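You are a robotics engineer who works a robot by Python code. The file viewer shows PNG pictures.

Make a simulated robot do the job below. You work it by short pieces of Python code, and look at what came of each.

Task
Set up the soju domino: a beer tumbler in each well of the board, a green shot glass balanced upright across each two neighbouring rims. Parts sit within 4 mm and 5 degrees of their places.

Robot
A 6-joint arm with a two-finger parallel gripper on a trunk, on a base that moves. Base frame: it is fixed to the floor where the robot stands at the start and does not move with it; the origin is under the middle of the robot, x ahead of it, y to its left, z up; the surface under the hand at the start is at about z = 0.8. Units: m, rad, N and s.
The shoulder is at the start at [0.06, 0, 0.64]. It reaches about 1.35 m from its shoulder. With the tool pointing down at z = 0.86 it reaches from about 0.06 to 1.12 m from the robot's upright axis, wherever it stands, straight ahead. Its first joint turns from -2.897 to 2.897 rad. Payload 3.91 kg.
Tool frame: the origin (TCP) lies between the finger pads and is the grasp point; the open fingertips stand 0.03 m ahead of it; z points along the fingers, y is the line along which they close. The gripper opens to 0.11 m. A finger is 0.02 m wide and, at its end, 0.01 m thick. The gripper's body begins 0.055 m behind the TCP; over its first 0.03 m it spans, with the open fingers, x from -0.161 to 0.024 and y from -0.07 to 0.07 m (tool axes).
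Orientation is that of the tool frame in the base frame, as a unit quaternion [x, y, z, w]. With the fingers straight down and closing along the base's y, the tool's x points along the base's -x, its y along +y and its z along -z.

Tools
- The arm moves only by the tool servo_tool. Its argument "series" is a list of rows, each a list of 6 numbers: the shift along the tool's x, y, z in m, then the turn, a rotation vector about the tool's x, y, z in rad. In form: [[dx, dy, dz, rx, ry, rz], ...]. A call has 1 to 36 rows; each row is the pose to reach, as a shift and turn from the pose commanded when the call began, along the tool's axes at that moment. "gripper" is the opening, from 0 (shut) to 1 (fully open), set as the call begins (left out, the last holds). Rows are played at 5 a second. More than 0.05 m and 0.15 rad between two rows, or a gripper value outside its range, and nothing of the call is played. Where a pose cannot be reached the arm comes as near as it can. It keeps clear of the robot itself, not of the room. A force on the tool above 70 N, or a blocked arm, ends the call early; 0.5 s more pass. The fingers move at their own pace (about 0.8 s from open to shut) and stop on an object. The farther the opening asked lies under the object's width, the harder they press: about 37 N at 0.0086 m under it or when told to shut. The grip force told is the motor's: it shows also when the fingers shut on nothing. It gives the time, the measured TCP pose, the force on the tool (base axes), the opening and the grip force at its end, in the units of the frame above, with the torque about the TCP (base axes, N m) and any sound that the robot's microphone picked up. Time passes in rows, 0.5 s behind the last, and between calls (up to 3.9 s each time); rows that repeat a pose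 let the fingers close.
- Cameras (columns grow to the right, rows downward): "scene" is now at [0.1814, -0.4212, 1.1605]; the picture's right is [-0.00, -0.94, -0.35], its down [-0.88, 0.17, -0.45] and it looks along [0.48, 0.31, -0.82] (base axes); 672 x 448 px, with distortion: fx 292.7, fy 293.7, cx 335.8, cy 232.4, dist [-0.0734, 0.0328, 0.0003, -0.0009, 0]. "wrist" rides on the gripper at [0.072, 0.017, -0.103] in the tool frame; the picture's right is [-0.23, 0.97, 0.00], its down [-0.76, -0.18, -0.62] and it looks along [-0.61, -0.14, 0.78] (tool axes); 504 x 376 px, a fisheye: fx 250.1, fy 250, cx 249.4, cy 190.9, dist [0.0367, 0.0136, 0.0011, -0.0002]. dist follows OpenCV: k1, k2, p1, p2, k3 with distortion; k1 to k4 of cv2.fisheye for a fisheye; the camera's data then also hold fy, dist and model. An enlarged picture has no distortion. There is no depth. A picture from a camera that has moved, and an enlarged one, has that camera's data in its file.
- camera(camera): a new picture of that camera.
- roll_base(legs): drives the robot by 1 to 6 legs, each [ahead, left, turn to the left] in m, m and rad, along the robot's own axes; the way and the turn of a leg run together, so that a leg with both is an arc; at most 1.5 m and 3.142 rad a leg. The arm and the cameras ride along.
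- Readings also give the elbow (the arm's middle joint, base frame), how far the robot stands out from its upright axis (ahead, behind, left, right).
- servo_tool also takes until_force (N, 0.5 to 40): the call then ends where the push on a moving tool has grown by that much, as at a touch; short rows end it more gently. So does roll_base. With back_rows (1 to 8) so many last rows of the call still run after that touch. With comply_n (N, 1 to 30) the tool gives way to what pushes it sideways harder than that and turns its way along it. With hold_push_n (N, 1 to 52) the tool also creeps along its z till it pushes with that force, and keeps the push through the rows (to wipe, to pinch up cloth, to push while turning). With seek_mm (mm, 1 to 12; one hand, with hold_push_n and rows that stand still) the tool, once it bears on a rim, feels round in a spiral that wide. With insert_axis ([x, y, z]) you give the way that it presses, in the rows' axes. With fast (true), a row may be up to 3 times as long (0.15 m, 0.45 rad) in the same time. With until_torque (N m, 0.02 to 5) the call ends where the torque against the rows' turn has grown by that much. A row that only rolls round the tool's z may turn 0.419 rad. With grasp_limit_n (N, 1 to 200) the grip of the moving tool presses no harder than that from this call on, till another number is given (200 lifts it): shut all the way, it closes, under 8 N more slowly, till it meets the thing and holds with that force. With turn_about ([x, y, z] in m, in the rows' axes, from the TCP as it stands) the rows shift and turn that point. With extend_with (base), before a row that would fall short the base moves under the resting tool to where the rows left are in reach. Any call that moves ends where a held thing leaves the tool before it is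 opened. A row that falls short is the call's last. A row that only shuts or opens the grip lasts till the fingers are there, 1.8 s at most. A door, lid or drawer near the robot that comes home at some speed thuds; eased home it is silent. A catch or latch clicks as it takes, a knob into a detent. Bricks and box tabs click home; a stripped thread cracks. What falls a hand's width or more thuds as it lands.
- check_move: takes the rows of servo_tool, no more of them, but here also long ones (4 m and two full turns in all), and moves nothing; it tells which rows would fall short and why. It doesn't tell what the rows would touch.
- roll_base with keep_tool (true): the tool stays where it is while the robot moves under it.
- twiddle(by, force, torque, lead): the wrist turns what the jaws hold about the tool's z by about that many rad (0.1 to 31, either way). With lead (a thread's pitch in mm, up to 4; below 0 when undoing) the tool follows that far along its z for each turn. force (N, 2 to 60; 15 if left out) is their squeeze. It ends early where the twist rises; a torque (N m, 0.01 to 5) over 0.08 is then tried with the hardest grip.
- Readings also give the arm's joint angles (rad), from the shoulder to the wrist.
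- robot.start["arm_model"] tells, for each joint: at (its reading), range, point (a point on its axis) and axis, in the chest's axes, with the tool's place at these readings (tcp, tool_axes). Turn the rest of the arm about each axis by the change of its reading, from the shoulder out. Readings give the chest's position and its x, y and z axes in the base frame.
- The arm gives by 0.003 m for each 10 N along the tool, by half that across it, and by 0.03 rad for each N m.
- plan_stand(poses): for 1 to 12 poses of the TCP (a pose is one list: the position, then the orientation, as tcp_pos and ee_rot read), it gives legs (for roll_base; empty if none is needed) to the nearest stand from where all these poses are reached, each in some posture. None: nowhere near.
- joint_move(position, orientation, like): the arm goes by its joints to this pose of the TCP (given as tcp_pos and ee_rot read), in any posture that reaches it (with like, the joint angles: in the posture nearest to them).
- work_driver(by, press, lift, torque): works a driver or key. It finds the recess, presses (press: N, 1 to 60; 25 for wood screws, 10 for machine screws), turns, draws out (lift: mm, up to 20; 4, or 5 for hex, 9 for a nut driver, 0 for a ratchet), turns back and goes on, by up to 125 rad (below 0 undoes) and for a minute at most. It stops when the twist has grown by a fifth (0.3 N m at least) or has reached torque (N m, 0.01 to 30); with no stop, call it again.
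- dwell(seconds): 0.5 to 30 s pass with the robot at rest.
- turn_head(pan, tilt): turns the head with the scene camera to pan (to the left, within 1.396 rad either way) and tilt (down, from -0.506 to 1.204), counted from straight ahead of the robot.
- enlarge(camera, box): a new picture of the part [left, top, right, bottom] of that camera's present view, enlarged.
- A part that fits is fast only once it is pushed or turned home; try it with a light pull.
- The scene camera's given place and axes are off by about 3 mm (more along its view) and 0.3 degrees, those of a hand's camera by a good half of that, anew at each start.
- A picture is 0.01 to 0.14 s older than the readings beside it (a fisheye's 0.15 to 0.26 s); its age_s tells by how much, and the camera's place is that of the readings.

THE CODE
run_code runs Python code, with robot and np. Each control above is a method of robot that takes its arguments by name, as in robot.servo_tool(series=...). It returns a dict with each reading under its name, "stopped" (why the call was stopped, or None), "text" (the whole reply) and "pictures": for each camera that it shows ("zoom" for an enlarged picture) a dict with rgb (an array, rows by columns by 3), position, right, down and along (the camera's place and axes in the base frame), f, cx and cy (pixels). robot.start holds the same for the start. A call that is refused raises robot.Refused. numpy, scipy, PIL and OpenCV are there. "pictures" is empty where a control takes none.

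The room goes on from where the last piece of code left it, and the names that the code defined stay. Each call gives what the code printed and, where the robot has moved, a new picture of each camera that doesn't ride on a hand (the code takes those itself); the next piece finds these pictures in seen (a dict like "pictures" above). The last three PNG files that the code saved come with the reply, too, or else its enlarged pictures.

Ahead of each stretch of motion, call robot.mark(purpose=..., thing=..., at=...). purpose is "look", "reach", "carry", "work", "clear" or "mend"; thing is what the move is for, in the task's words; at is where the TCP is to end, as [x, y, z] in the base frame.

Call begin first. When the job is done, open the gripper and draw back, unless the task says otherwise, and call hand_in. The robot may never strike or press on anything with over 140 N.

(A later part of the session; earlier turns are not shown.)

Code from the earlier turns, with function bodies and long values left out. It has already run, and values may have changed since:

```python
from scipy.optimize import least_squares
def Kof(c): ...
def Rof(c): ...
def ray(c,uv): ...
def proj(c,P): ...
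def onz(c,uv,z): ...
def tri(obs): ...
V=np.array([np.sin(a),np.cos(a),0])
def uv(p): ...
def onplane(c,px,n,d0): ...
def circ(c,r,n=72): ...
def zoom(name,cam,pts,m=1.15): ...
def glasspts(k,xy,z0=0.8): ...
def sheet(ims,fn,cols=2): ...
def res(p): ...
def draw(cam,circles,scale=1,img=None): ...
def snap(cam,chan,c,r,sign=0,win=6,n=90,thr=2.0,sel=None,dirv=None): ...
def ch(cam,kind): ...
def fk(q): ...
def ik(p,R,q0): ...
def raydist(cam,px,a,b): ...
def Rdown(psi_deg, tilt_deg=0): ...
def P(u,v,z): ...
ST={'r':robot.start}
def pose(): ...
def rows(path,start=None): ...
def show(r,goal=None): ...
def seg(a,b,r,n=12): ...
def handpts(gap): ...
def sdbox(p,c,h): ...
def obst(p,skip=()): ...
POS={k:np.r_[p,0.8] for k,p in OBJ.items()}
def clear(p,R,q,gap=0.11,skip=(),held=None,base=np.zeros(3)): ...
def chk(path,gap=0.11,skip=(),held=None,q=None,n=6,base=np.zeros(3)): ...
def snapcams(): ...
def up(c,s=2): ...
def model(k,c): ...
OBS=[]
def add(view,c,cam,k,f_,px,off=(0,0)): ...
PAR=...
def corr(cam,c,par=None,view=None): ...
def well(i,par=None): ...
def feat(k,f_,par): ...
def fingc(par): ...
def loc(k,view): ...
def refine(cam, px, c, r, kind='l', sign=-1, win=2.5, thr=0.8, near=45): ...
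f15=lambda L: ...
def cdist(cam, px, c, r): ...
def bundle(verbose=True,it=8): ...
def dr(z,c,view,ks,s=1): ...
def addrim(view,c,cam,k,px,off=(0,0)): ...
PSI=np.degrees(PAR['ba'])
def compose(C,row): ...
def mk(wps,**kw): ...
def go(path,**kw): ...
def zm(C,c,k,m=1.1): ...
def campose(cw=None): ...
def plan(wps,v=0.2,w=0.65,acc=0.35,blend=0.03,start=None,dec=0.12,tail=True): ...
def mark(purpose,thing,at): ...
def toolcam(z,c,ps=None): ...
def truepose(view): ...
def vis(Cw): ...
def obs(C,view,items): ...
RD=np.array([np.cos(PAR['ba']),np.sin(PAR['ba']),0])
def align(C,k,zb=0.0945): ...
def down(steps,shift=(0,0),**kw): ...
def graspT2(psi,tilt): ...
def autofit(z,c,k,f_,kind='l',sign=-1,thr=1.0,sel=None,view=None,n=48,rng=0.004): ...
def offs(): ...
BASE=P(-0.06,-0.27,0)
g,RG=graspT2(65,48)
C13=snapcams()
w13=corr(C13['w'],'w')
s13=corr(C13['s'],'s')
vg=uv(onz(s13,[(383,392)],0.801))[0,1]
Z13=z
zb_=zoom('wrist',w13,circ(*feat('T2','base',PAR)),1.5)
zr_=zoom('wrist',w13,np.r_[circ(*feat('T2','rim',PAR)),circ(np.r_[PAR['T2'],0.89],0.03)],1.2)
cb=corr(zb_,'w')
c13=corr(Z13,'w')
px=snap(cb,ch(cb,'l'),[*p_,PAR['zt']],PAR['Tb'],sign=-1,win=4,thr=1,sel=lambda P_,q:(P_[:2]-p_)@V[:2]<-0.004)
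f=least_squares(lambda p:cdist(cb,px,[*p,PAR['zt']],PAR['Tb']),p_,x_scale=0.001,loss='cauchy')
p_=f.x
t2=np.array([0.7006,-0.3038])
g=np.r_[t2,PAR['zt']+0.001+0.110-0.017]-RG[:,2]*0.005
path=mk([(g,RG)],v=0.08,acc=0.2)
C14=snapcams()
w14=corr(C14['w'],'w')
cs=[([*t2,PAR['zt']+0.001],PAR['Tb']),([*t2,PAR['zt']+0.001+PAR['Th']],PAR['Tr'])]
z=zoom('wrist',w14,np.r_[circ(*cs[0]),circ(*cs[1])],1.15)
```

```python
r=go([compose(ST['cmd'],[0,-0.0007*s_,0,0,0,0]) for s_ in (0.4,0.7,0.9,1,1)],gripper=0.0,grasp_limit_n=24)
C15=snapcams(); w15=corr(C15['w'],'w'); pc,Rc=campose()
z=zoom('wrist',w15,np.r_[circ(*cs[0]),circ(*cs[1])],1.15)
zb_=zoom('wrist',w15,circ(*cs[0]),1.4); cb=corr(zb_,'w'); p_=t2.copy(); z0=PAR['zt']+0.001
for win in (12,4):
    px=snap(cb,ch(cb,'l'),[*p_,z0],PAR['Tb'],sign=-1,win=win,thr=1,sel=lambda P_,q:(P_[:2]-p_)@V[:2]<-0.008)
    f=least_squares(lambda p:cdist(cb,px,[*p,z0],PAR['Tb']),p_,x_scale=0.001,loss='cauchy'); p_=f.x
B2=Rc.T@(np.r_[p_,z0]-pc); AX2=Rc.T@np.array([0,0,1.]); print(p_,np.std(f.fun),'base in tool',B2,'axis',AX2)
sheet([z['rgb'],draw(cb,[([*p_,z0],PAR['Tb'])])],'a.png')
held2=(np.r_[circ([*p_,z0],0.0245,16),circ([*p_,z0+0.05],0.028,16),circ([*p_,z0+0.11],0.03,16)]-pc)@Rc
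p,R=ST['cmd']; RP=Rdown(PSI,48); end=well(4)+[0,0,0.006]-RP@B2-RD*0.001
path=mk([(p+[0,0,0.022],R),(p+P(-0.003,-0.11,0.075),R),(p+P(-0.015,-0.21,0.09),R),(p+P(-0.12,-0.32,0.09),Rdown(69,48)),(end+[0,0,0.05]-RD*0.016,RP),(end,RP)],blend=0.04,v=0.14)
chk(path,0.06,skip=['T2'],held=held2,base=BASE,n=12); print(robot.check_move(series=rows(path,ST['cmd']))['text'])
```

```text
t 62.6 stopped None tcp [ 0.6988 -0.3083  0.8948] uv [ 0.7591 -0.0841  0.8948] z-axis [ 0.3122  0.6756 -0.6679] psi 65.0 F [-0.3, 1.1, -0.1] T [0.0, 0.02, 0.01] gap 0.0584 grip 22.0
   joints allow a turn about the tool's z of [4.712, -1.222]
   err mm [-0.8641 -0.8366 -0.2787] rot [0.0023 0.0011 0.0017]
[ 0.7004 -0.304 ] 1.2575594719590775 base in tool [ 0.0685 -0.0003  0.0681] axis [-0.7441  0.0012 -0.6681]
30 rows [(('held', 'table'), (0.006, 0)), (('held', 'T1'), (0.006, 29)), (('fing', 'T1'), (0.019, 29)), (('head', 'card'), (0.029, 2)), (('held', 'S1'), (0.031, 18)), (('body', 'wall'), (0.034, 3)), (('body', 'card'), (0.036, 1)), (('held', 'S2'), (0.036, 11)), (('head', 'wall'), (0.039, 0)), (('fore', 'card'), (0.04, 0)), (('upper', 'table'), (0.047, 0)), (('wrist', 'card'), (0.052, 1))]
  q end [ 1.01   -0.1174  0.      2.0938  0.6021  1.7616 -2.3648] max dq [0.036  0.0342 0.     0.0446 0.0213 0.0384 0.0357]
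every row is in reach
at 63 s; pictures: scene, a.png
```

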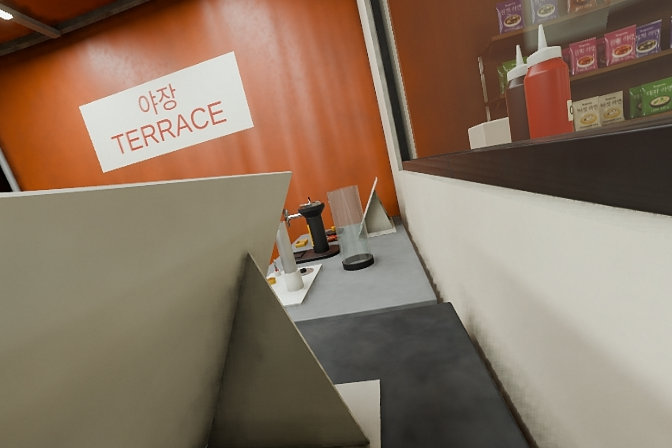

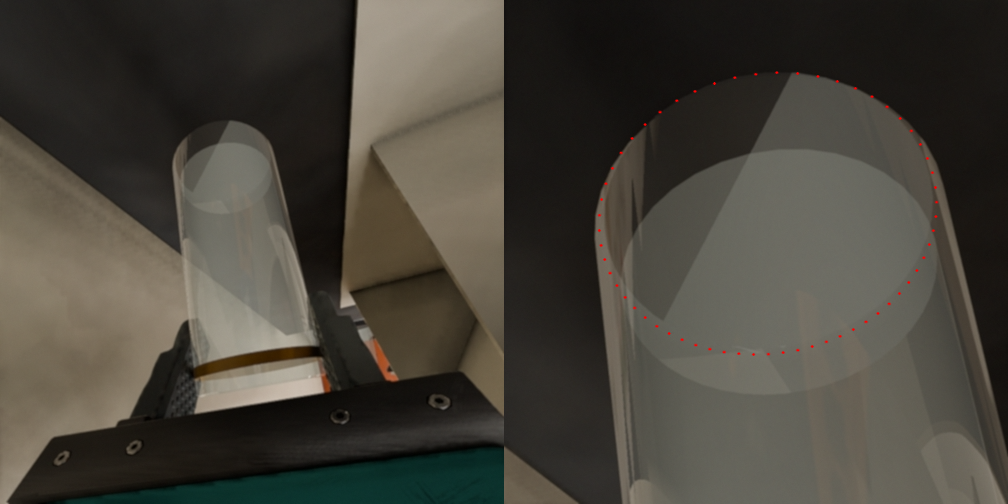

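```python
end=well(4)+[0,0,0.008]-RP@B2-RD*0.0015
path=mk([(p+[0,0,0.022],R),(p+P(-0.003,-0.11,0.075),R),(p+P(-0.015,-0.21,0.09),R),(p+P(-0.12,-0.32,0.09),Rdown(69,48)),(end+[0,0,0.05]-RD*0.016,RP),(end,RP)],blend=0.04,v=0.14)
mark('carry','beer tumbler',well(4)+[0,0,-0.01]-RP@B2)
r=go(path)
C16=snapcams(); w16=corr(C16['w'],'w'); pc,Rc=campose(); base=pc+Rc@B2; print('base',base,'well',well(4),'axis',Rc@AX2)
z=zoom('wrist',w16,np.r_[circ(well(4),0.03),circ(base,0.027)],1.1); Z16=z
sheet([z['rgb'],draw(corr(z,'w'),[(base,PAR['Tb']),feat('W4','top',PAR)]),C15['w']['rgb'],C16['w']['rgb']],'a.png')
```

```text
t 68.9 stopped None tcp [ 0.2271 -0.5134  0.9257] uv [ 0.3709 -0.4214  0.9257] z-axis [ 0.2063  0.7165 -0.6664] psi 73.7 F [-0.2, 0.0, -2.0] T [0.01, -0.02, 0.04] gap 0.0584 grip 21.6
   joints allow a turn about the tool's z of [5.236, -0.524]
   err mm [-2.5018  0.7316 -0.2092] rot [0.004  0.0008 0.0031]
base [ 0.2294 -0.5097  0.8278] well [ 0.2317 -0.5082  0.8214] axis [-0.0015 -0.0023  1.    ]
at 69 s; pictures: scene, a.png
```

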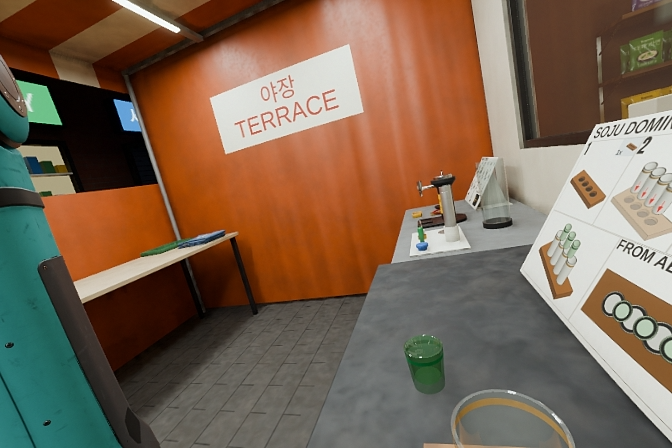

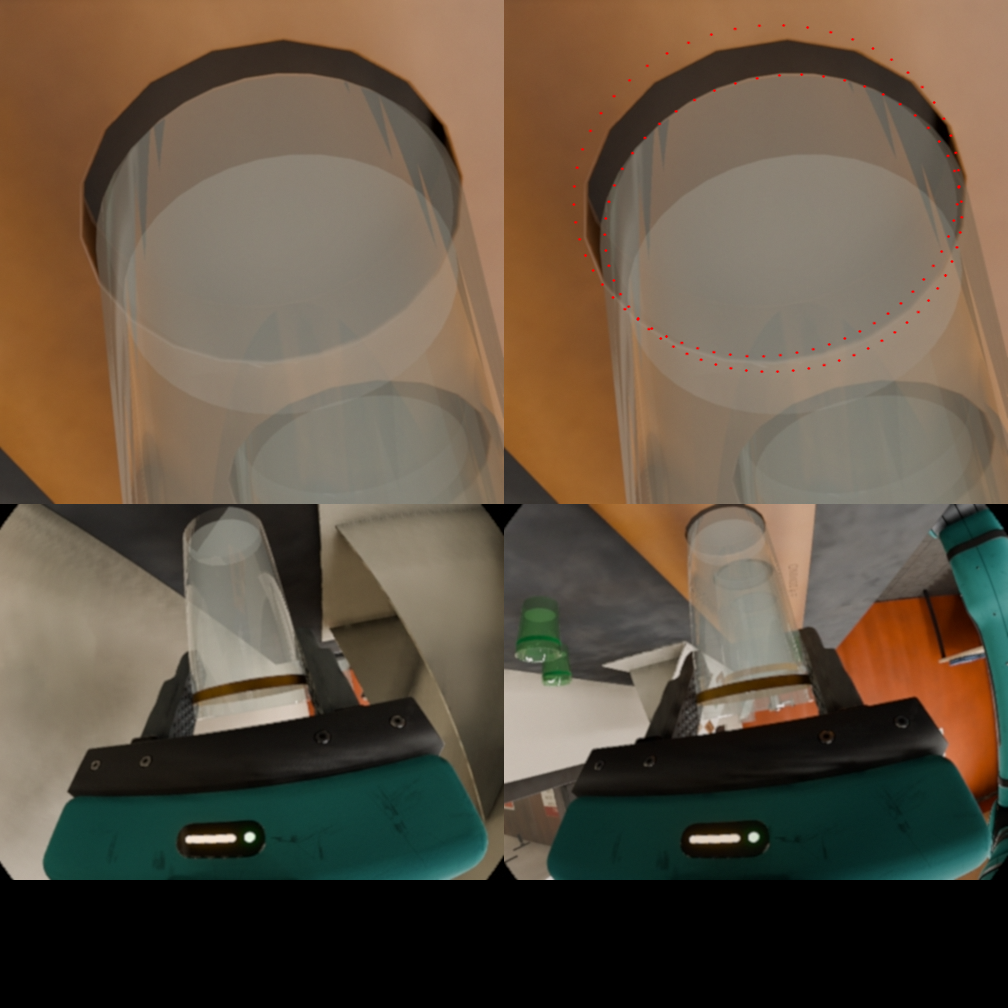

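```python
ims=obs(C16,16,[('w','W4',lambda P_,q:(P_-well(4))@V<0.012),('w','W3',None),('w','S1',None),('s','S3')])
z=zm(C16,'w','S1'); cpos=w16['position']
px=autofit(z,'w','S1','base',kind='g',sign=-1,sel=lambda P_,q:(P_-feat('S1','base',PAR)[0])[:2]@(cpos[:2]-PAR['S1'])>0.0015,thr=0.5); add(16,'w',z,'S1','base',px)
bundle(False); print({k:np.round(PAR[k],4) for k in('zt','zb','zf','pitch','B','mw','ms','v16','Wr','Tb')})
pt,Rt=truepose(16); base=pt+Rt@B2; print('true',pt,'cmd',ST['cmd'][0],'diff mm',(well(4)-base)*1000, uv(well(4)-base)*1000)
# free 3D fits inside the one picture
cz=corr(Z16,'w'); I=ch(cz,'l'); b0=pc+Rc@B2
pxw=[o for o in OBS if o[0]==16 and o[3]=='W4'][0]; fw=least_squares(lambda p:cdist(corr(pxw[2],'w'),pxw[5],p,PAR['Wr']),well(4),x_scale=0.001)
print('well free',fw.x,'minus base',uv(fw.x-b0)*1000)
top=b0+Rc@AX2*PAR['Th']; zr=zoom('wrist',w16,np.r_[circ(top,0.031),circ(top-[0,0,0.02],0.031)],1.1)
sheet([dr(z_,c,16,[k]) for z_,c,k in ims[:3]]+[draw(corr(zr,'w'),[(top,PAR['Tr'])])],'a.png')
```

```text
w W4 top shift mm [-0.02  2.21 -0.06] 24 of 31
w W3 top shift mm [-0.23  1.51 -0.12] 39 of 48
w S1 rim shift mm [-1.    2.05  0.01] 44 of 48
s S3 rim shift mm [ 0.52 -1.81 -0.84] 24 of 48
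w S1 base shift mm [-1.61  1.75 -0.32] 20 of 20
{'zt': np.float64(0.798), 'zb': np.float64(0.8225), 'zf': np.float64(0.812), 'pitch': np.float64(0.0629), 'B': array([ 0.2579, -0.4173]), 'mw': array([ 0.0006,  0.0007, -0.0001,  0.0002, -0.0011,  0.0011]), 'ms': array([ 0.0009,  0.0034, -0.0006,  0.0049,  0.0068,  0.0006]), 'v16': array([ 0.0002, -0.0024,  0.0005,  0.0053,  0.0014,  0.0017]), 'Wr': np.float64(0.0267), 'Tb': np.float64(0.0243)}
true [ 0.2276 -0.5167  0.9253] cmd [ 0.2296 -0.5141  0.9259] diff mm [ 2.1919  3.5958 -6.429 ] [[ 1.01    4.0883 -6.429 ]]
well free [ 0.2315 -0.5063  0.8217] minus base [[ 0.9942  3.8315 -6.1313]]
at 69 s; pictures: a.png
```

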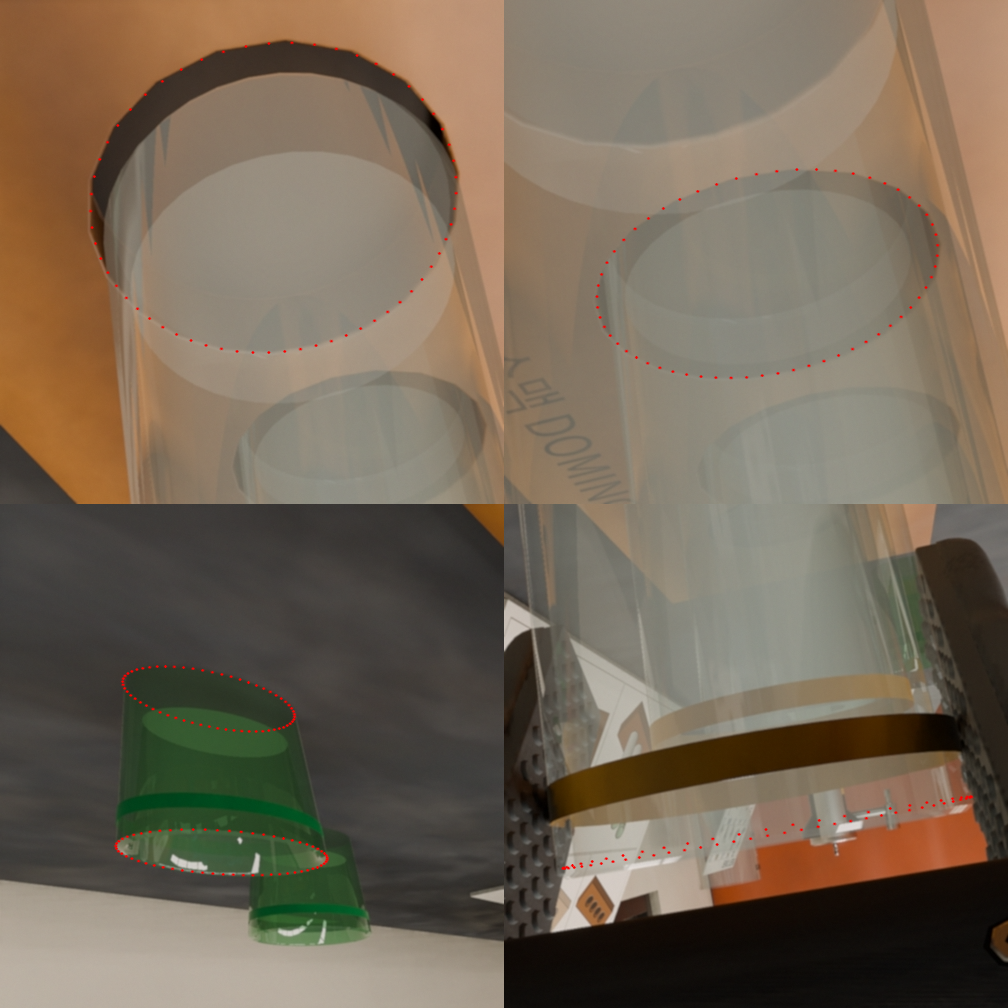

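```python
OBS[:]=[o for o in OBS if not(o[0]==16 and o[3]=='S3')]
r=down([0.8,1.2,2,3,3,2.5,1.5,1.2,1.2,1.2,1.2,1.2,1.2],shift=(0.00185,0.0029),until_force=2.5)
C17=snapcams(); w17=corr(C17['w'],'w'); pc,Rc=campose(); base=pc+Rc@B2
z=zm(C17,'w','W4'); px=autofit(z,'w','W4','top',sign=1); cz=corr(z,'w')
fw=least_squares(lambda p:cdist(cz,px,p,PAR['Wr']),well(4),x_scale=0.001); print('well',fw.x,'minus base',uv(fw.x-base)*1000)
top=base+Rc@AX2*PAR['Th']; zr=zoom('wrist',w17,np.r_[circ(top,0.031),circ(top-[0,0,0.02],0.031)],1.1)
sheet([z['rgb'],draw(cz,[(base,PAR['Tb']),(fw.x,PAR['Wr'])]),draw(corr(zr,'w'),[(top,PAR['Tr'])]),C17['w']['rgb']],'a.png')
```

```text
t 71.7 stopped stopped in row 11: the force on the tool changed by as much as was asked; the commanded pose now lies on the row's line, as far along as the tool got tcp [ 0.2313 -0.5106  0.9088] uv [ 0.374  -0.4175  0.9088] z-axis [ 0.2089  0.716  -0.6661] psi 73.8 F [0.5, 1.1, 0.4] T [0.02, 0.03, -0.01] gap 0.0584 grip 22.0
   joints allow a turn about the tool's z of [5.236, -0.524]
   stopped in row 11 the force on the tool changed by as much as was asked; the commanded pose now lies on the row's line, as far along as the tool got
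   err mm [-0.1518  0.6316  4.0908] rot [ 0.0037 -0.0018  0.0019]
z at touch 0.9088769716338025
w W4 top shift mm [1.68 1.58 0.23] 35 of 48
well [ 0.2326 -0.5072  0.8234] minus base [[-0.8819  0.1676 10.8926]]
at 72 s; pictures: scene, a.png
```

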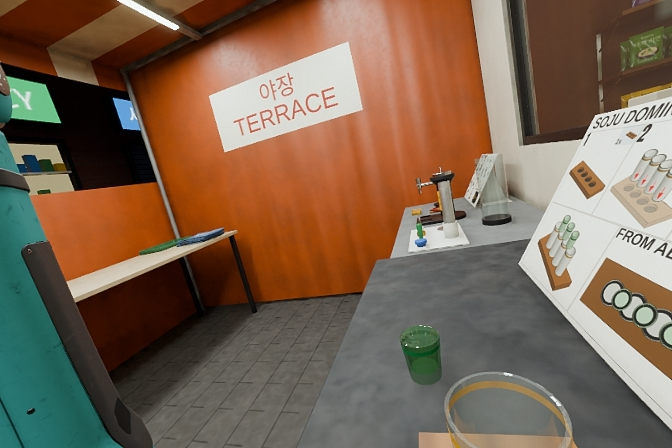

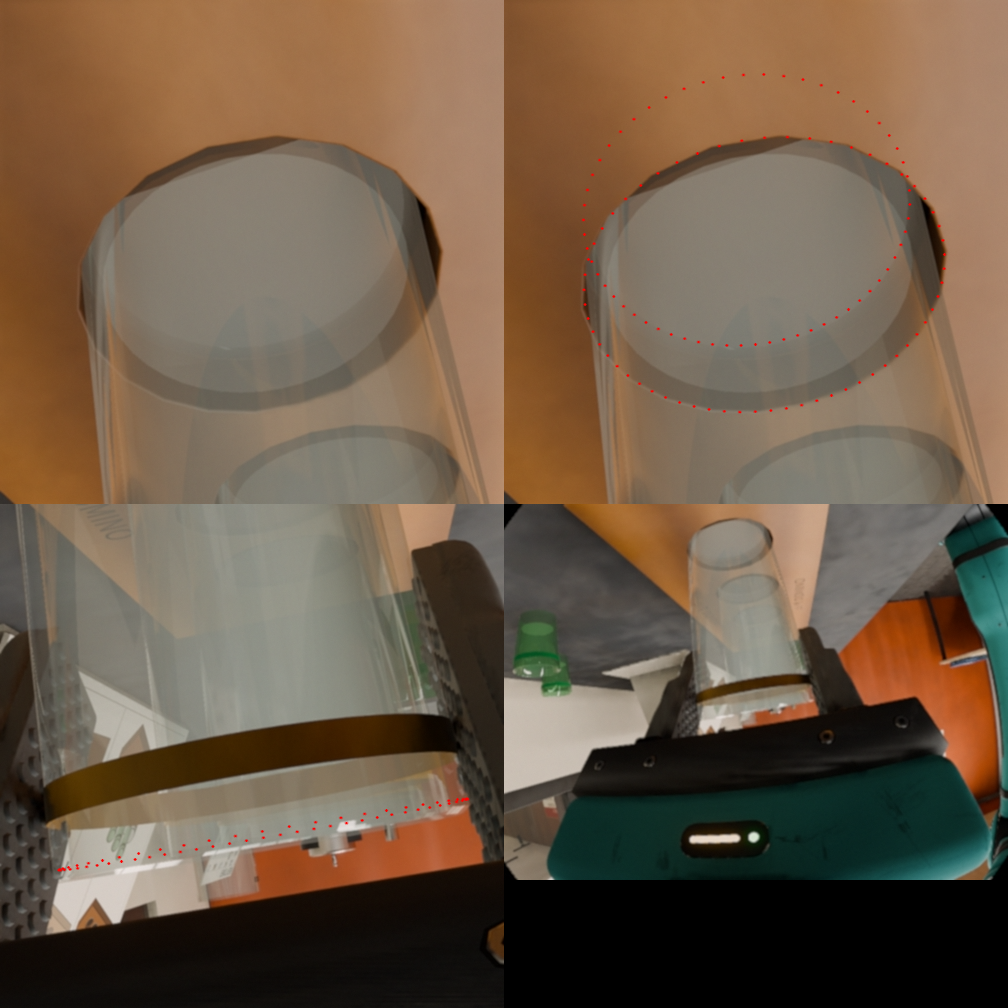

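```python
POS['T2']=np.r_[well(4)[:2],0.8115]
for k in ('S1','S2','S3'): POS[k]=np.r_[PAR[k],PAR['zt']]
ODO=np.array([0.0005,0.0018,0.0])
p,R=ST['cmd']; RB=Rdown(PSI); s3_=np.r_[PAR['S3'],0.8405]+ODO
path=mk([(p+[0,0,0.055]-RD*0.015,R),(p+[0,0,0.09],Rdown(PSI,42)),(np.r_[s3_[:2],0.985],RB),(s3_,RB)],blend=0.045,v=0.17); chk(path,0.082,base=BASE,n=10)
print(robot.check_move(series=rows(path,ST['cmd']))['text'])
mark('clear','beer tumbler',p)
r=go([ST['cmd']],gripper=0.75)
assert r['finger_gap']>0.075
mark('reach','green shot glass',s3_)
r=go(path)
def atgrasp(k,view):
    C=snapcams(); z=zm(C,'w',k); tc=toolcam(z,'w'); pc,Rc=campose()
    px=autofit(z,'w',k,'rim',sel=vis(C['w']),rng=0.006); c0=Rc.T@(feat(k,'rim',PAR)[0]-pc)
    f=least_squares(lambda p:cdist(tc,px,[*p,c0[2]],PAR['Sr']),c0[:2],x_scale=0.001); c=np.r_[f.x,c0[2]]
    pb_=snap(tc,ch(tc,'g'),c+[0,0,PAR['Sh']],PAR['Sb'],sign=-1,win=6,thr=0.5,sel=lambda P_,q:P_[0]-c[0]>0.009)
    f=least_squares(lambda p:np.r_[cdist(tc,px,p,PAR['Sr']),cdist(tc,pb_,p+[0,0,PAR['Sh']],PAR['Sb']),(p[2]-c0[2])/0.0003],c,x_scale=0.001,loss='soft_l1')
    print('rim in tool',c,f.x,np.std(f.fun)); sheet([draw(tc,[(f.x,PAR['Sr']),(f.x+[0,0,PAR['Sh']],PAR['Sb'])]),C['w']['rgb']],'a.png'); return f.x
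off=atgrasp('S3',18)
```

```text
23 rows [(('fing', 'table'), (0.01, 22)), (('fing', 'T2'), (0.01, 1)), (('fing', 'S3'), (0.017, 17)), (('fing', 'T1'), (0.026, 0)), (('body', 'T2'), (0.035, 0)), (('fing', 'T4'), (0.037, 9)), (('fing', 'T3'), (0.04, 7)), (('body', 'S3'), (0.041, 22)), (('head', 'S3'), (0.043, 22)), (('head', 'T2'), (0.046, 0))]
  q end [-0.2783 -0.3236  0.      2.2958  0.0012  1.1701 -1.0078] max dq [0.1371 0.0555 0.     0.0514 0.0682 0.0572 0.1424]
every row is in reach
t 72.2 stopped None tcp [ 0.2312 -0.5105  0.9086] uv [ 0.3739 -0.4174  0.9086] z-axis [ 0.2087  0.7167 -0.6654] psi 73.5 F [-0.2, -0.4, -0.8] T [0.0, -0.01, 0.02] gap 0.0824 grip 0.1
   mean force [0.39, 0.25, 0.0]
   joints allow a turn about the tool's z of [5.236, -0.524]
   err mm [-0.2518  0.7316 -0.277 ] rot [0.0053 0.0004 0.    ]
t 77.6 stopped None tcp [ 0.2855 -0.1332  0.8415] uv [ 0.3123 -0.0413  0.8415] z-axis [ 0.0032  0.0024 -1.    ] psi 73.9 F [-0.1, 1.0, 0.8] T [0.01, 0.01, -0.02] gap 0.0824 grip 0.1
   joints allow a turn about the tool's z of [4.014, -1.92]
   err mm [0.5594 1.6812 1.    ] rot [ 0.0024 -0.0032  0.0042]
w S3 rim shift mm [-1.45  0.06 -0.01] 30 of 38
rim in tool [ 0.0025  0.0002 -0.0117] [ 0.0026  0.0002 -0.0118] 0.5188268278308831
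at 78 s; pictures: scene, a.png
```

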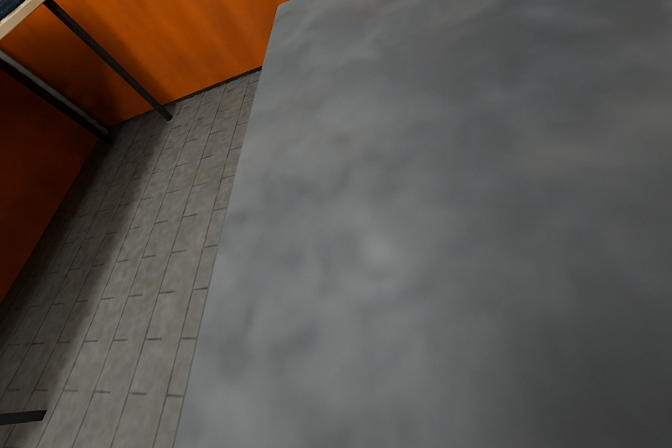

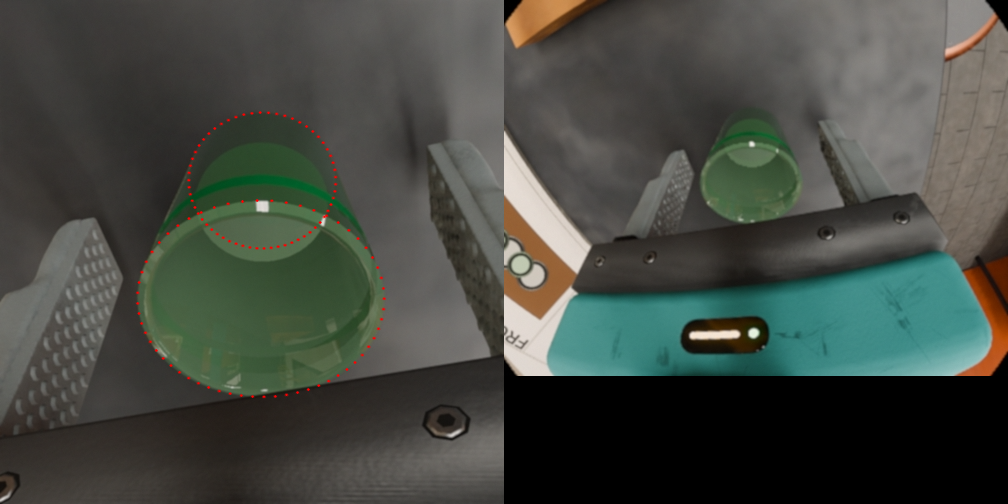

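```python
def closeon(off,**kw):
    r=go([compose(ST['cmd'],[off[0]*0.85*s_,off[1]*0.85*s_,0,0,0,0]) for s_ in (0.5,0.8,0.95,1,1)],gripper=0.0,**kw)
    assert 0.043<r['finger_gap']<0.0505; return r
def inhand():
    C=snapcams(); pc,Rc=campose(); c=np.array([0,0,-0.0118]); z=zoom('wrist',corr(C['w'],'w'),np.r_[circ(c,0.027),circ(c+[0,0,0.055],0.024)]@Rc.T+pc,1.1); tc=toolcam(z,'w')
    v_=vis(C['w'])
    for win in (9,4,2.5):
        px=snap(tc,ch(tc,'l'),c,PAR['Sr'],sign=-1,win=win,thr=0.8,sel=lambda P_,q:P_[0]-c[0]>0.006)
        pb_=snap(tc,ch(tc,'g'),c+[0,0,PAR['Sh']],PAR['Sb'],sign=-1,win=win,thr=0.5,sel=lambda P_,q:P_[0]-c[0]>0.009)
        f=least_squares(lambda p:np.r_[cdist(tc,px,p,PAR['Sr']),cdist(tc,pb_,p+[0,0,PAR['Sh']],PAR['Sb']),(p[2]-ST['zr'])/0.0001],c,x_scale=0.001,loss='cauchy'); c=f.x
    b=least_squares(lambda p:cdist(tc,pb_,[*p,c[2]+PAR['Sh']],PAR['Sb']),c[:2],x_scale=0.001,loss='cauchy').x; b=np.r_[b,c[2]+PAR['Sh']]
    print('in hand rim',c,'base',b,np.median(np.abs(f.fun))); return c,b,draw(tc,[(c,PAR['Sr']),(b,PAR['Sb'])])
ST['zr']=off[2]
r=closeon(off,grasp_limit_n=15); hc,hb,im0=inhand()
heldS=np.r_[circ([0,0,0.043],0.02,12),circ([0,0,-0.012],0.024,12)]
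def gapc(i): return np.r_[(well(i)+well(i+1))[:2]/2,PAR['zf']+PAR['Th']]
p,R=ST['cmd']; end=gapc(1)+[0,0,0.0428+0.006]+[0,0.0005,0]
path=mk([(np.r_[p[:2],0.96],R),(np.r_[p[:2]*0.75+end[:2]*0.25,1.0],R),(end+[0,0,0.028],R),(end,R)],blend=0.04,v=0.15); chk(path,0.048,skip=['S3'],held=heldS,base=BASE)
assert r['grip_force']>4
mark('carry','green shot glass',gapc(1)+[0,0,0.0428])
r=go(path)
C19=snapcams(); hc2,hb2,im1=inhand()
z=zoom('wrist',corr(C19['w'],'w'),np.r_[circ(gapc(1)+RD*0.0315,0.032),circ(gapc(1)-RD*0.0315,0.032)],1.05)
sheet([im0,im1,z['rgb'],C19['w']['rgb']],'a.png')
```

```text
t 79.2 stopped None tcp [ 0.2837 -0.1371  0.8412] uv [ 0.3118 -0.0455  0.8412] z-axis [-0.004  0.002 -1.   ] psi 73.7 F [0.5, -0.2, 0.1] T [0.02, 0.0, -0.01] gap 0.0539 grip 0.1
   joints allow a turn about the tool's z of [4.014, -1.92]
   err mm [-0.4612 -0.1493  0.7   ] rot [0.002  0.004  0.0014]
Traceback (most recent call last):
  File "code43", line 15, in <module>
    r=closeon(off,grasp_limit_n=15); hc,hb,im0=inhand()
  File "code43", line 4, in closeon
    assert 0.043<r['finger_gap']<0.0505; return r
           ^^^^^^^^^^^^^^^^^^^^^^^^^^^^
AssertionError
at 79 s; pictures: scene
```

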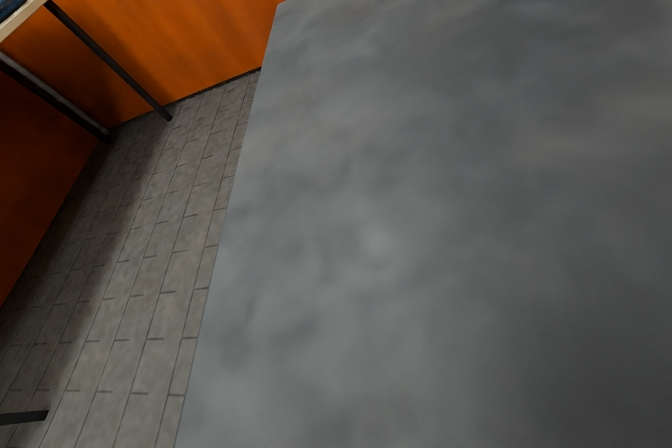

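```python
r=robot.dwell(seconds=0.5); show(r)
assert 0.043<r['finger_gap']<0.0505 and r['grip_force']>5
hc,hb,im0=inhand()
heldS=np.r_[circ([0,0,0.043],0.02,12),circ([0,0,-0.012],0.024,12)]
def gapc(i): return np.r_[(well(i)+well(i+1))[:2]/2,PAR['zf']+PAR['Th']]
p,R=ST['cmd']; end=gapc(1)+[0,0,0.0428+0.006]+[0,0.0005,0]
path=mk([(np.r_[p[:2],0.96],R),(np.r_[p[:2]*0.75+end[:2]*0.25,1.0],R),(end+[0,0,0.028],R),(end,R)],blend=0.04,v=0.15); chk(path,0.048,skip=['S3'],held=heldS,base=BASE)
mark('carry','green shot glass',gapc(1)+[0,0,0.0428])
r=go(path)
C19=snapcams(); hc2,hb2,im1=inhand()
z=zoom('wrist',corr(C19['w'],'w'),np.r_[circ(gapc(1)+RD*0.0315,0.032),circ(gapc(1)-RD*0.0315,0.032)],1.05)
sheet([im0,im1,z['rgb'],C19['w']['rgb']],'a.png')
```

```text
t 80.0 stopped None tcp [ 0.2839 -0.1371  0.8413] uv [ 0.312  -0.0455  0.8413] z-axis [-0.0024  0.0032 -1.    ] psi 73.6 F [-0.6, 0.3, 2.9] T [-0.03, -0.04, 0.04] gap 0.0468 grip 13.2
   mean force [-0.1, 0.49, 1.4]
in hand rim [-0.0011 -0.0002 -0.0117] base [-0.001  -0.0004  0.0429] 0.24123528392867205
17 rows [(('held', 'table'), (0.005, 0)), (('held', 'T3'), (0.006, 16)), (('held', 'T4'), (0.006, 16)), (('fing', 'table'), (0.018, 0)), (('fing', 'T3'), (0.019, 16)), (('fing', 'T4'), (0.019, 16))]
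  q end [ 0.3224 -0.3776  0.      2.092   0.0006  1.4284 -1.6081] max dq [0.0825 0.0127 0.     0.048  0.0001 0.0588 0.0825]
t 83.8 stopped None tcp [ 0.2754 -0.3582  0.9715] uv [ 0.3703 -0.2589  0.9715] z-axis [-0.004  0.002 -1.   ] psi 73.6 F [-0.5, -0.8, -1.1] T [0.02, 0.03, 0.0] gap 0.0468 grip 13.5
   joints allow a turn about the tool's z of [4.538, -1.396]
   err mm [-0.2211 -1.7569  0.739 ] rot [ 0.002   0.004  -0.0014]
in hand rim [-0.0011 -0.0002 -0.0117] base [-0.0011 -0.0004  0.0429] 0.25414906192222997
at 84 s; pictures: scene, a.png
```

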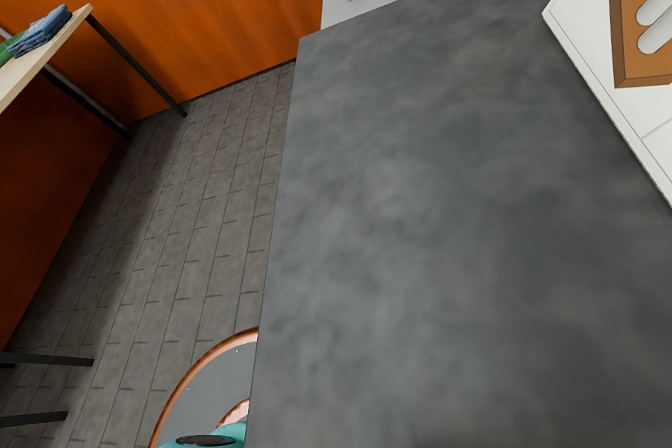

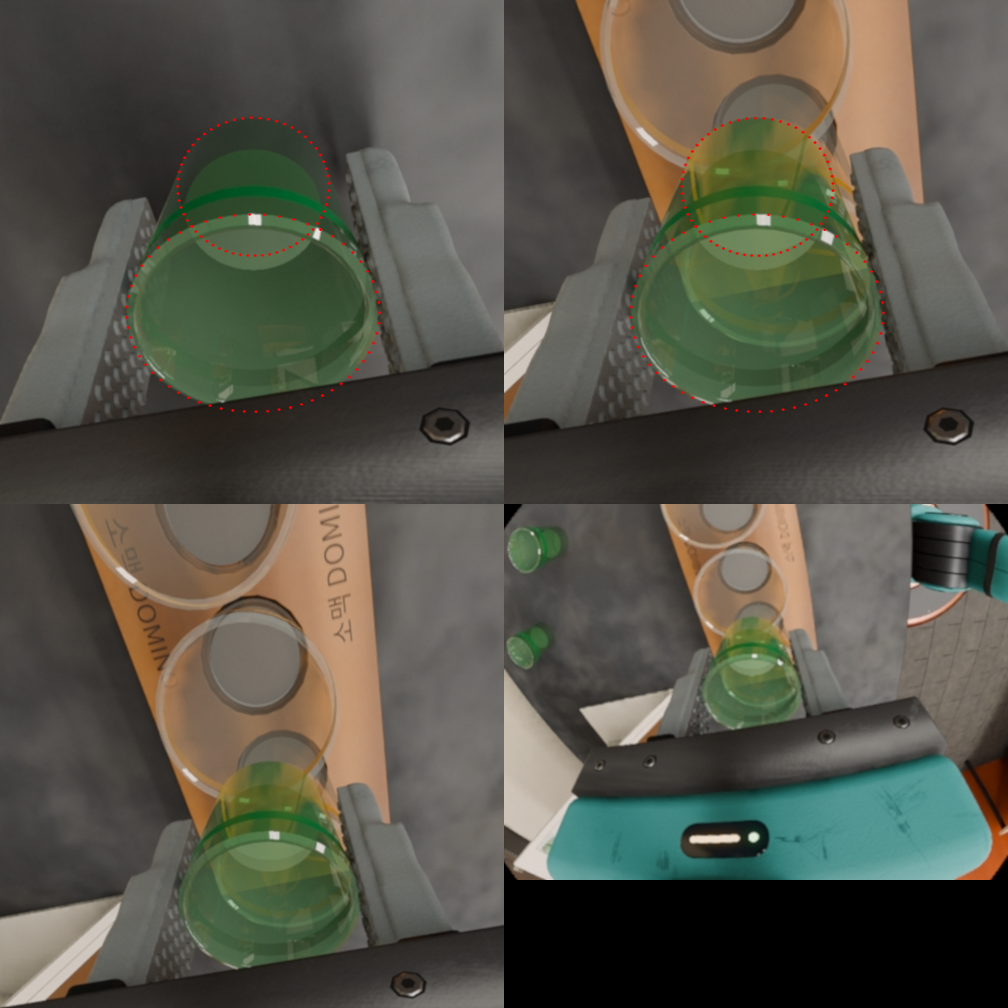

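```python
PAR['T1p']=well(3)[:2].copy()
ims=obs(C19,19,[('w','T3p',None),('w','T1p',None),('w','W2',None),('w','W3',None),('w','S1',None),('w','S2',None),('w','T4p',lambda P_,q:(P_-well(1))@V>0.005)])
bundle(False); print({k:np.round(PAR[k],4) for k in('zt','zb','zf','pitch','B','mw','v19','Th','Tr')}); offs()
hc2,hb2,_=inhand()
pt,Rt=truepose(19); base=pt+Rt@hb2; print('true',pt,'cmd',ST['cmd'][0],'diff mm',(gapc(1)-base)*1000,'rims mid',((PAR['T3p']+PAR['T4p'])/2-base[:2])*1000)
sheet([dr(z_,c,19,[k]) for z_,c,k in [ims[i] for i in (0,1,2,6)]],'a.png')
```

```text
w T3p rim shift mm [-1.3  -0.53 -0.14] 36 of 48
w T1p rim shift mm [-0.45  1.17 -0.59] 22 of 48
w W2 top shift mm [-1.35 -0.01 -0.05] 44 of 48
w W3 top shift mm [-1.47  0.26  0.03] 29 of 48
w S1 rim shift mm [-1.57 -0.1   0.09] 44 of 48
w S2 rim shift mm [-1.81 -0.34  0.11] 47 of 48
w T4p rim shift mm [-1.25 -0.27 -0.87] 18 of 22
{'zt': np.float64(0.7985), 'zb': np.float64(0.8222), 'zf': np.float64(0.8115), 'pitch': np.float64(0.0629), 'B': array([ 0.2579, -0.4173]), 'mw': array([ 0.0007,  0.0007, -0.0002,  0.0003, -0.0014,  0.0004]), 'v19': array([ 0.0014,  0.0002,  0.0006, -0.0009,  0.001 ,  0.0011]), 'Th': np.float64(0.1098), 'Tr': np.float64(0.0299)}
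tumbler offsets mm [array([ 0.3, -0.1]), array([0. , 0.4]), array([0.8, 0.6])]
in hand rim [-0.0011 -0.0002 -0.0117] base [-0.001  -0.0004  0.0429] 0.2609860004928829
true [ 0.2752 -0.3579  0.972 ] cmd [ 0.2756 -0.3564  0.9708] diff mm [-0.144  -0.1048 -7.7793] rims mid [0.0003 0.0275]
at 84 s; pictures: a.png
```

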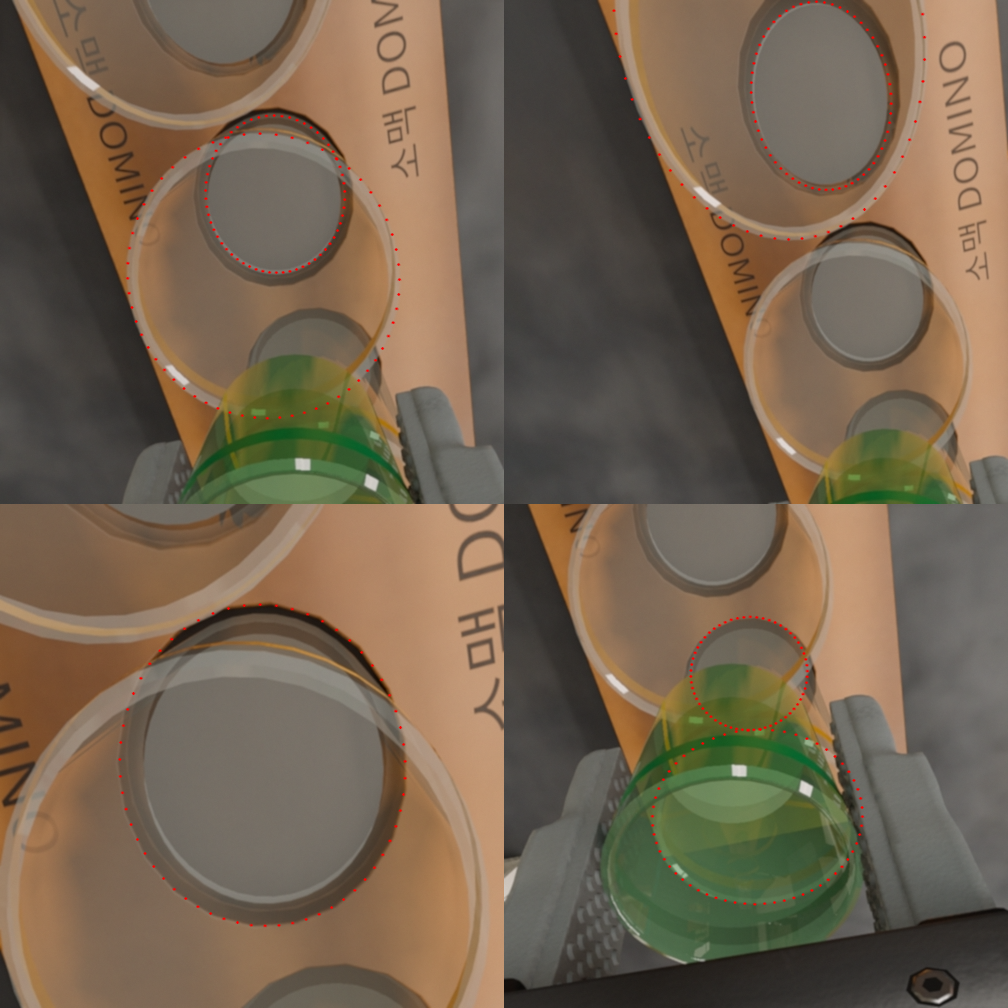

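```python
r=down([1.5,2,1.5,1.2,1,1,1,1,1,1],until_force=2.0)
C20=snapcams(); hc3,hb3,im1=inhand()
sheet([im1,C20['w']['rgb']],'a.png')
```

```text
t 85.4 stopped stopped in row 6: the force on the tool changed by as much as was asked; the commanded pose now lies on the row's line, as far along as the tool got tcp [ 0.2744 -0.3578  0.9662] uv [ 0.3692 -0.2588  0.9662] z-axis [-0.004  0.002 -1.   ] psi 73.6 F [-0.8, 0.8, -0.2] T [-0.02, -0.04, 0.03] gap 0.0468 grip 13.6
   joints allow a turn about the tool's z of [4.538, -1.396]
   stopped in row 6 the force on the tool changed by as much as was asked; the commanded pose now lies on the row's line, as far along as the tool got
   err mm [-1.2211 -1.3569  7.639 ] rot [ 0.002   0.004  -0.0014]
z at touch 0.9659829064659544
in hand rim [-0.001  -0.0003 -0.0118] base [-0.001  -0.0004  0.0429] 0.2543574366443102
at 85 s; pictures: scene, a.png
```

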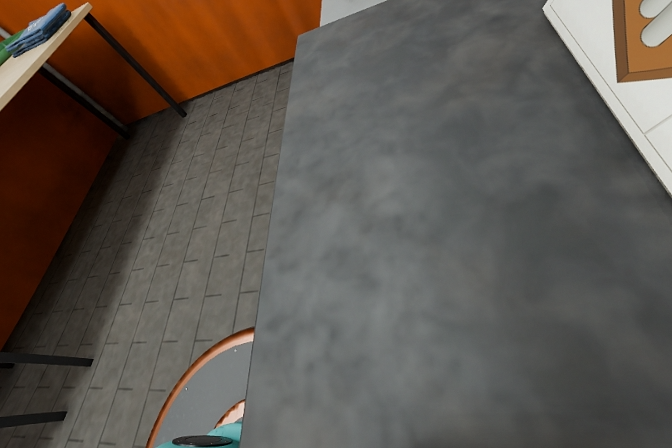

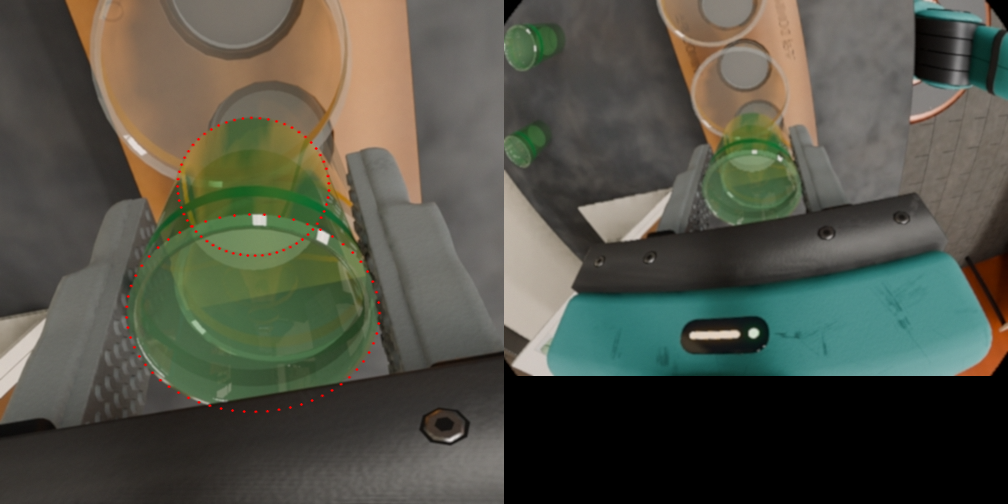

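```python
z=zm(C20,'w','T3p'); px=autofit(z,'w','T3p','rim'); tc=toolcam(z,'w')
f=least_squares(lambda p:cdist(tc,px,p,PAR['Tr']),[0.03,0,0.044],x_scale=0.001); print('tumbler rim in tool',f.x)
assert f.x[2]<0.046
p,R=ST['cmd']; mark('clear','green shot glass',p)
r=go([ST['cmd']],gripper=0.68)
hc3,hb3,im1=inhand(); C21=snapcams(); sheet([im1,C21['w']['rgb']],'a.png')
POS['S3']=gapc(1)
s2_=np.r_[PAR['S2'],0.8405]+[-0.0005,0.0005,0]
for psi in (15,22,30):
    R2_=Rdown(psi)
    path=mk([(np.r_[p[:2],1.04],R),(P(0.47,-0.32,1.035),Rdown(psi+28)),(np.r_[s2_[:2],0.915],R2_),(s2_,R2_)],blend=0.04,v=0.16); chk(path,0.075,base=BASE,n=11)
```

```text
w T3p rim shift mm [-0.79 -0.51  0.13] 37 of 48
tumbler rim in tool [ 0.0299 -0.0006  0.0437]
t 85.9 stopped None tcp [ 0.2746 -0.3576  0.9662] uv [ 0.3694 -0.2586  0.9662] z-axis [-0.004  0.002 -1.   ] psi 73.6 F [-1.0, -0.2, 0.5] T [-0.01, 0.03, 0.0] gap 0.0746 grip 0.1
   mean force [0.02, 0.21, 0.24]
   joints allow a turn about the tool's z of [4.538, -1.396]
   err mm [-1.0211 -1.1569  0.2171] rot [ 0.002   0.004  -0.0014]
in hand rim [-0.0008  0.     -0.0117] base [-0.0008 -0.0003  0.0429] 0.2602724041032801
21 rows [(('fing', 'table'), (0.01, 20)), (('fing', 'S2'), (0.013, 15)), (('fing', 'S3'), (0.014, 0)), (('head', 'card'), (0.017, 10)), (('fing', 'T3'), (0.025, 0)), (('fing', 'T4'), (0.025, 0)), (('head', 'wall'), (0.03, 15)), (('body', 'S2'), (0.041, 20)), (('head', 'S2'), (0.043, 20)), (('body', 'S3'), (0.051, 0)), (('head', 'S3'), (0.052, 0))]
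  q end [ 0.3635  0.1835  0.      1.7853  0.0006  1.174  -0.6255] max dq [0.0323 0.0477 0.     0.0582 0.     0.0535 0.1044]
21 rows [(('head', 'card'), (0.007, 11)), (('fing', 'table'), (0.011, 20)), (('fing', 'S2'), (0.013, 15)), (('fing', 'S3'), (0.014, 0)), (('fing', 'T3'), (0.024, 0)), (('fing', 'T4'), (0.024, 0)), (('head', 'wall'), (0.038, 15)), (('body', 'S2'), (0.041, 20)), (('head', 'S2'), (0.043, 20)), (('body', 'S3'), (0.051, 0)), (('head', 'S3'), (0.052, 0))]
  q end [ 0.3635  0.1835  0.      1.7853  0.0006  1.174  -0.7477] max dq [0.0352 0.0485 0.     0.0568 0.     0.0525 0.0835]
21 rows [(('head', 'card'), (-0.004, 11)), (('fing', 'table'), (0.011, 20)), (('fing', 'S2'), (0.013, 15)), (('fing', 'S3'), (0.014, 0)), (('fing', 'T3'), (0.024, 0)), (('fing', 'T4'), (0.024, 0)), (('body', 'S2'), (0.041, 20)), (('head', 'S2'), (0.043, 20)), (('head', 'wall'), (0.049, 15)), (('body', 'S3'), (0.051, 0)), (('head', 'S3'), (0.052, 0))]
  q end [ 0.3635  0.1835  0.      1.7853  0.0006  1.174  -0.8873] max dq [0.0352 0.0485 0.     0.0568 0.     0.0525 0.0763]
at 86 s; pictures: scene, a.png
```

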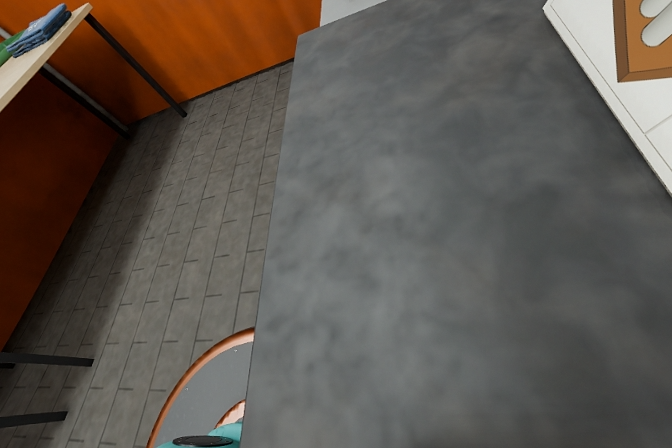

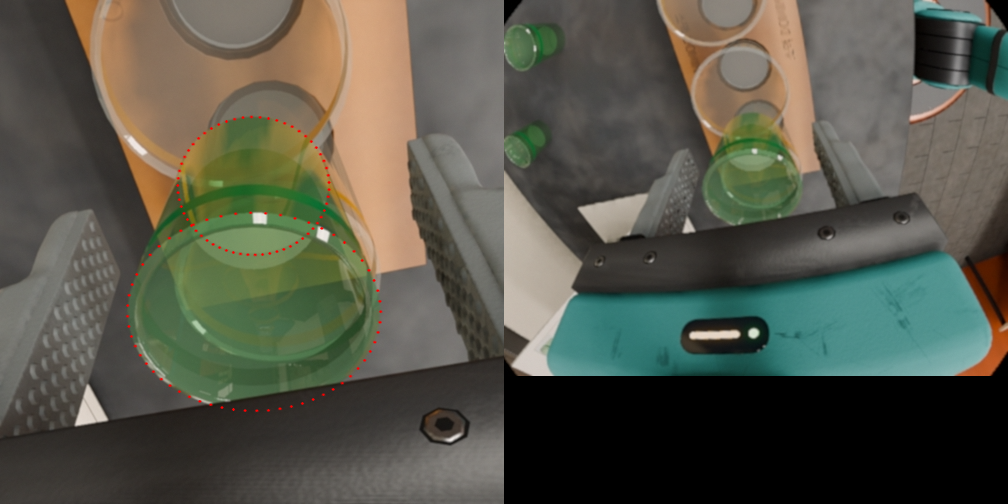

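```python
R2_=Rdown(20)
path=mk([(np.r_[p[:2],1.04],R),(P(0.46,-0.33,1.035),Rdown(50)),(P(0.59,-0.345,0.965),Rdown(22)),(np.r_[s2_[:2],0.92],R2_),(s2_,R2_)],blend=0.04,v=0.16); chk(path,0.075,base=BASE,n=12)
def worst(path,gap,names=('card','wall'),**kw):
    q=np.array(ST['r']['joint angles']); m=1
    for p_,R_ in path:
        q,e,o=clear(p_,R_,q,gap,base=BASE,**kw); m=min([m]+[d for k,d in o.items() if k[1] in names])
    return m
wv=worst(path,0.075); print(wv); assert wv>0.03
mark('reach','green shot glass',s2_)
r=go(path)
off=atgrasp('S2',22)
```

```text
21 rows [(('fing', 'table'), (0.01, 20)), (('fing', 'S2'), (0.014, 20)), (('fing', 'S3'), (0.014, 0)), (('fing', 'T3'), (0.025, 0)), (('fing', 'T4'), (0.025, 0)), (('head', 'wall'), (0.035, 15)), (('body', 'S2'), (0.041, 20)), (('head', 'S2'), (0.043, 20)), (('body', 'S3'), (0.051, 0)), (('head', 'S3'), (0.052, 0)), (('head', 'card'), (0.053, 12)), (('wrist', 'S2'), (0.061, 20))]
  q end [ 0.3635  0.1835  0.      1.7853  0.0006  1.174  -0.7127] max dq [0.043  0.0488 0.     0.0596 0.0001 0.054  0.1063]
0.03499965814696124
t 91.3 stopped None tcp [ 0.5522 -0.4802  0.8414] uv [ 0.671  -0.2921  0.8414] z-axis [ 0.0029  0.0066 -1.    ] psi 19.9 F [0.1, 1.2, -0.5] T [0.01, -0.01, 0.01] gap 0.0746 grip 0.1
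   joints allow a turn about the tool's z of [3.665, -2.269]
   err mm [-1.9946 -1.3582  0.9   ] rot [ 0.0066 -0.0029 -0.0013]
w S2 rim shift mm [1.02 0.41 0.22] 31 of 34
rim in tool [-0.0034  0.0004 -0.0123] [-0.0028  0.0005 -0.0131] 0.6638400555282445
at 91 s; pictures: scene, a.png
```

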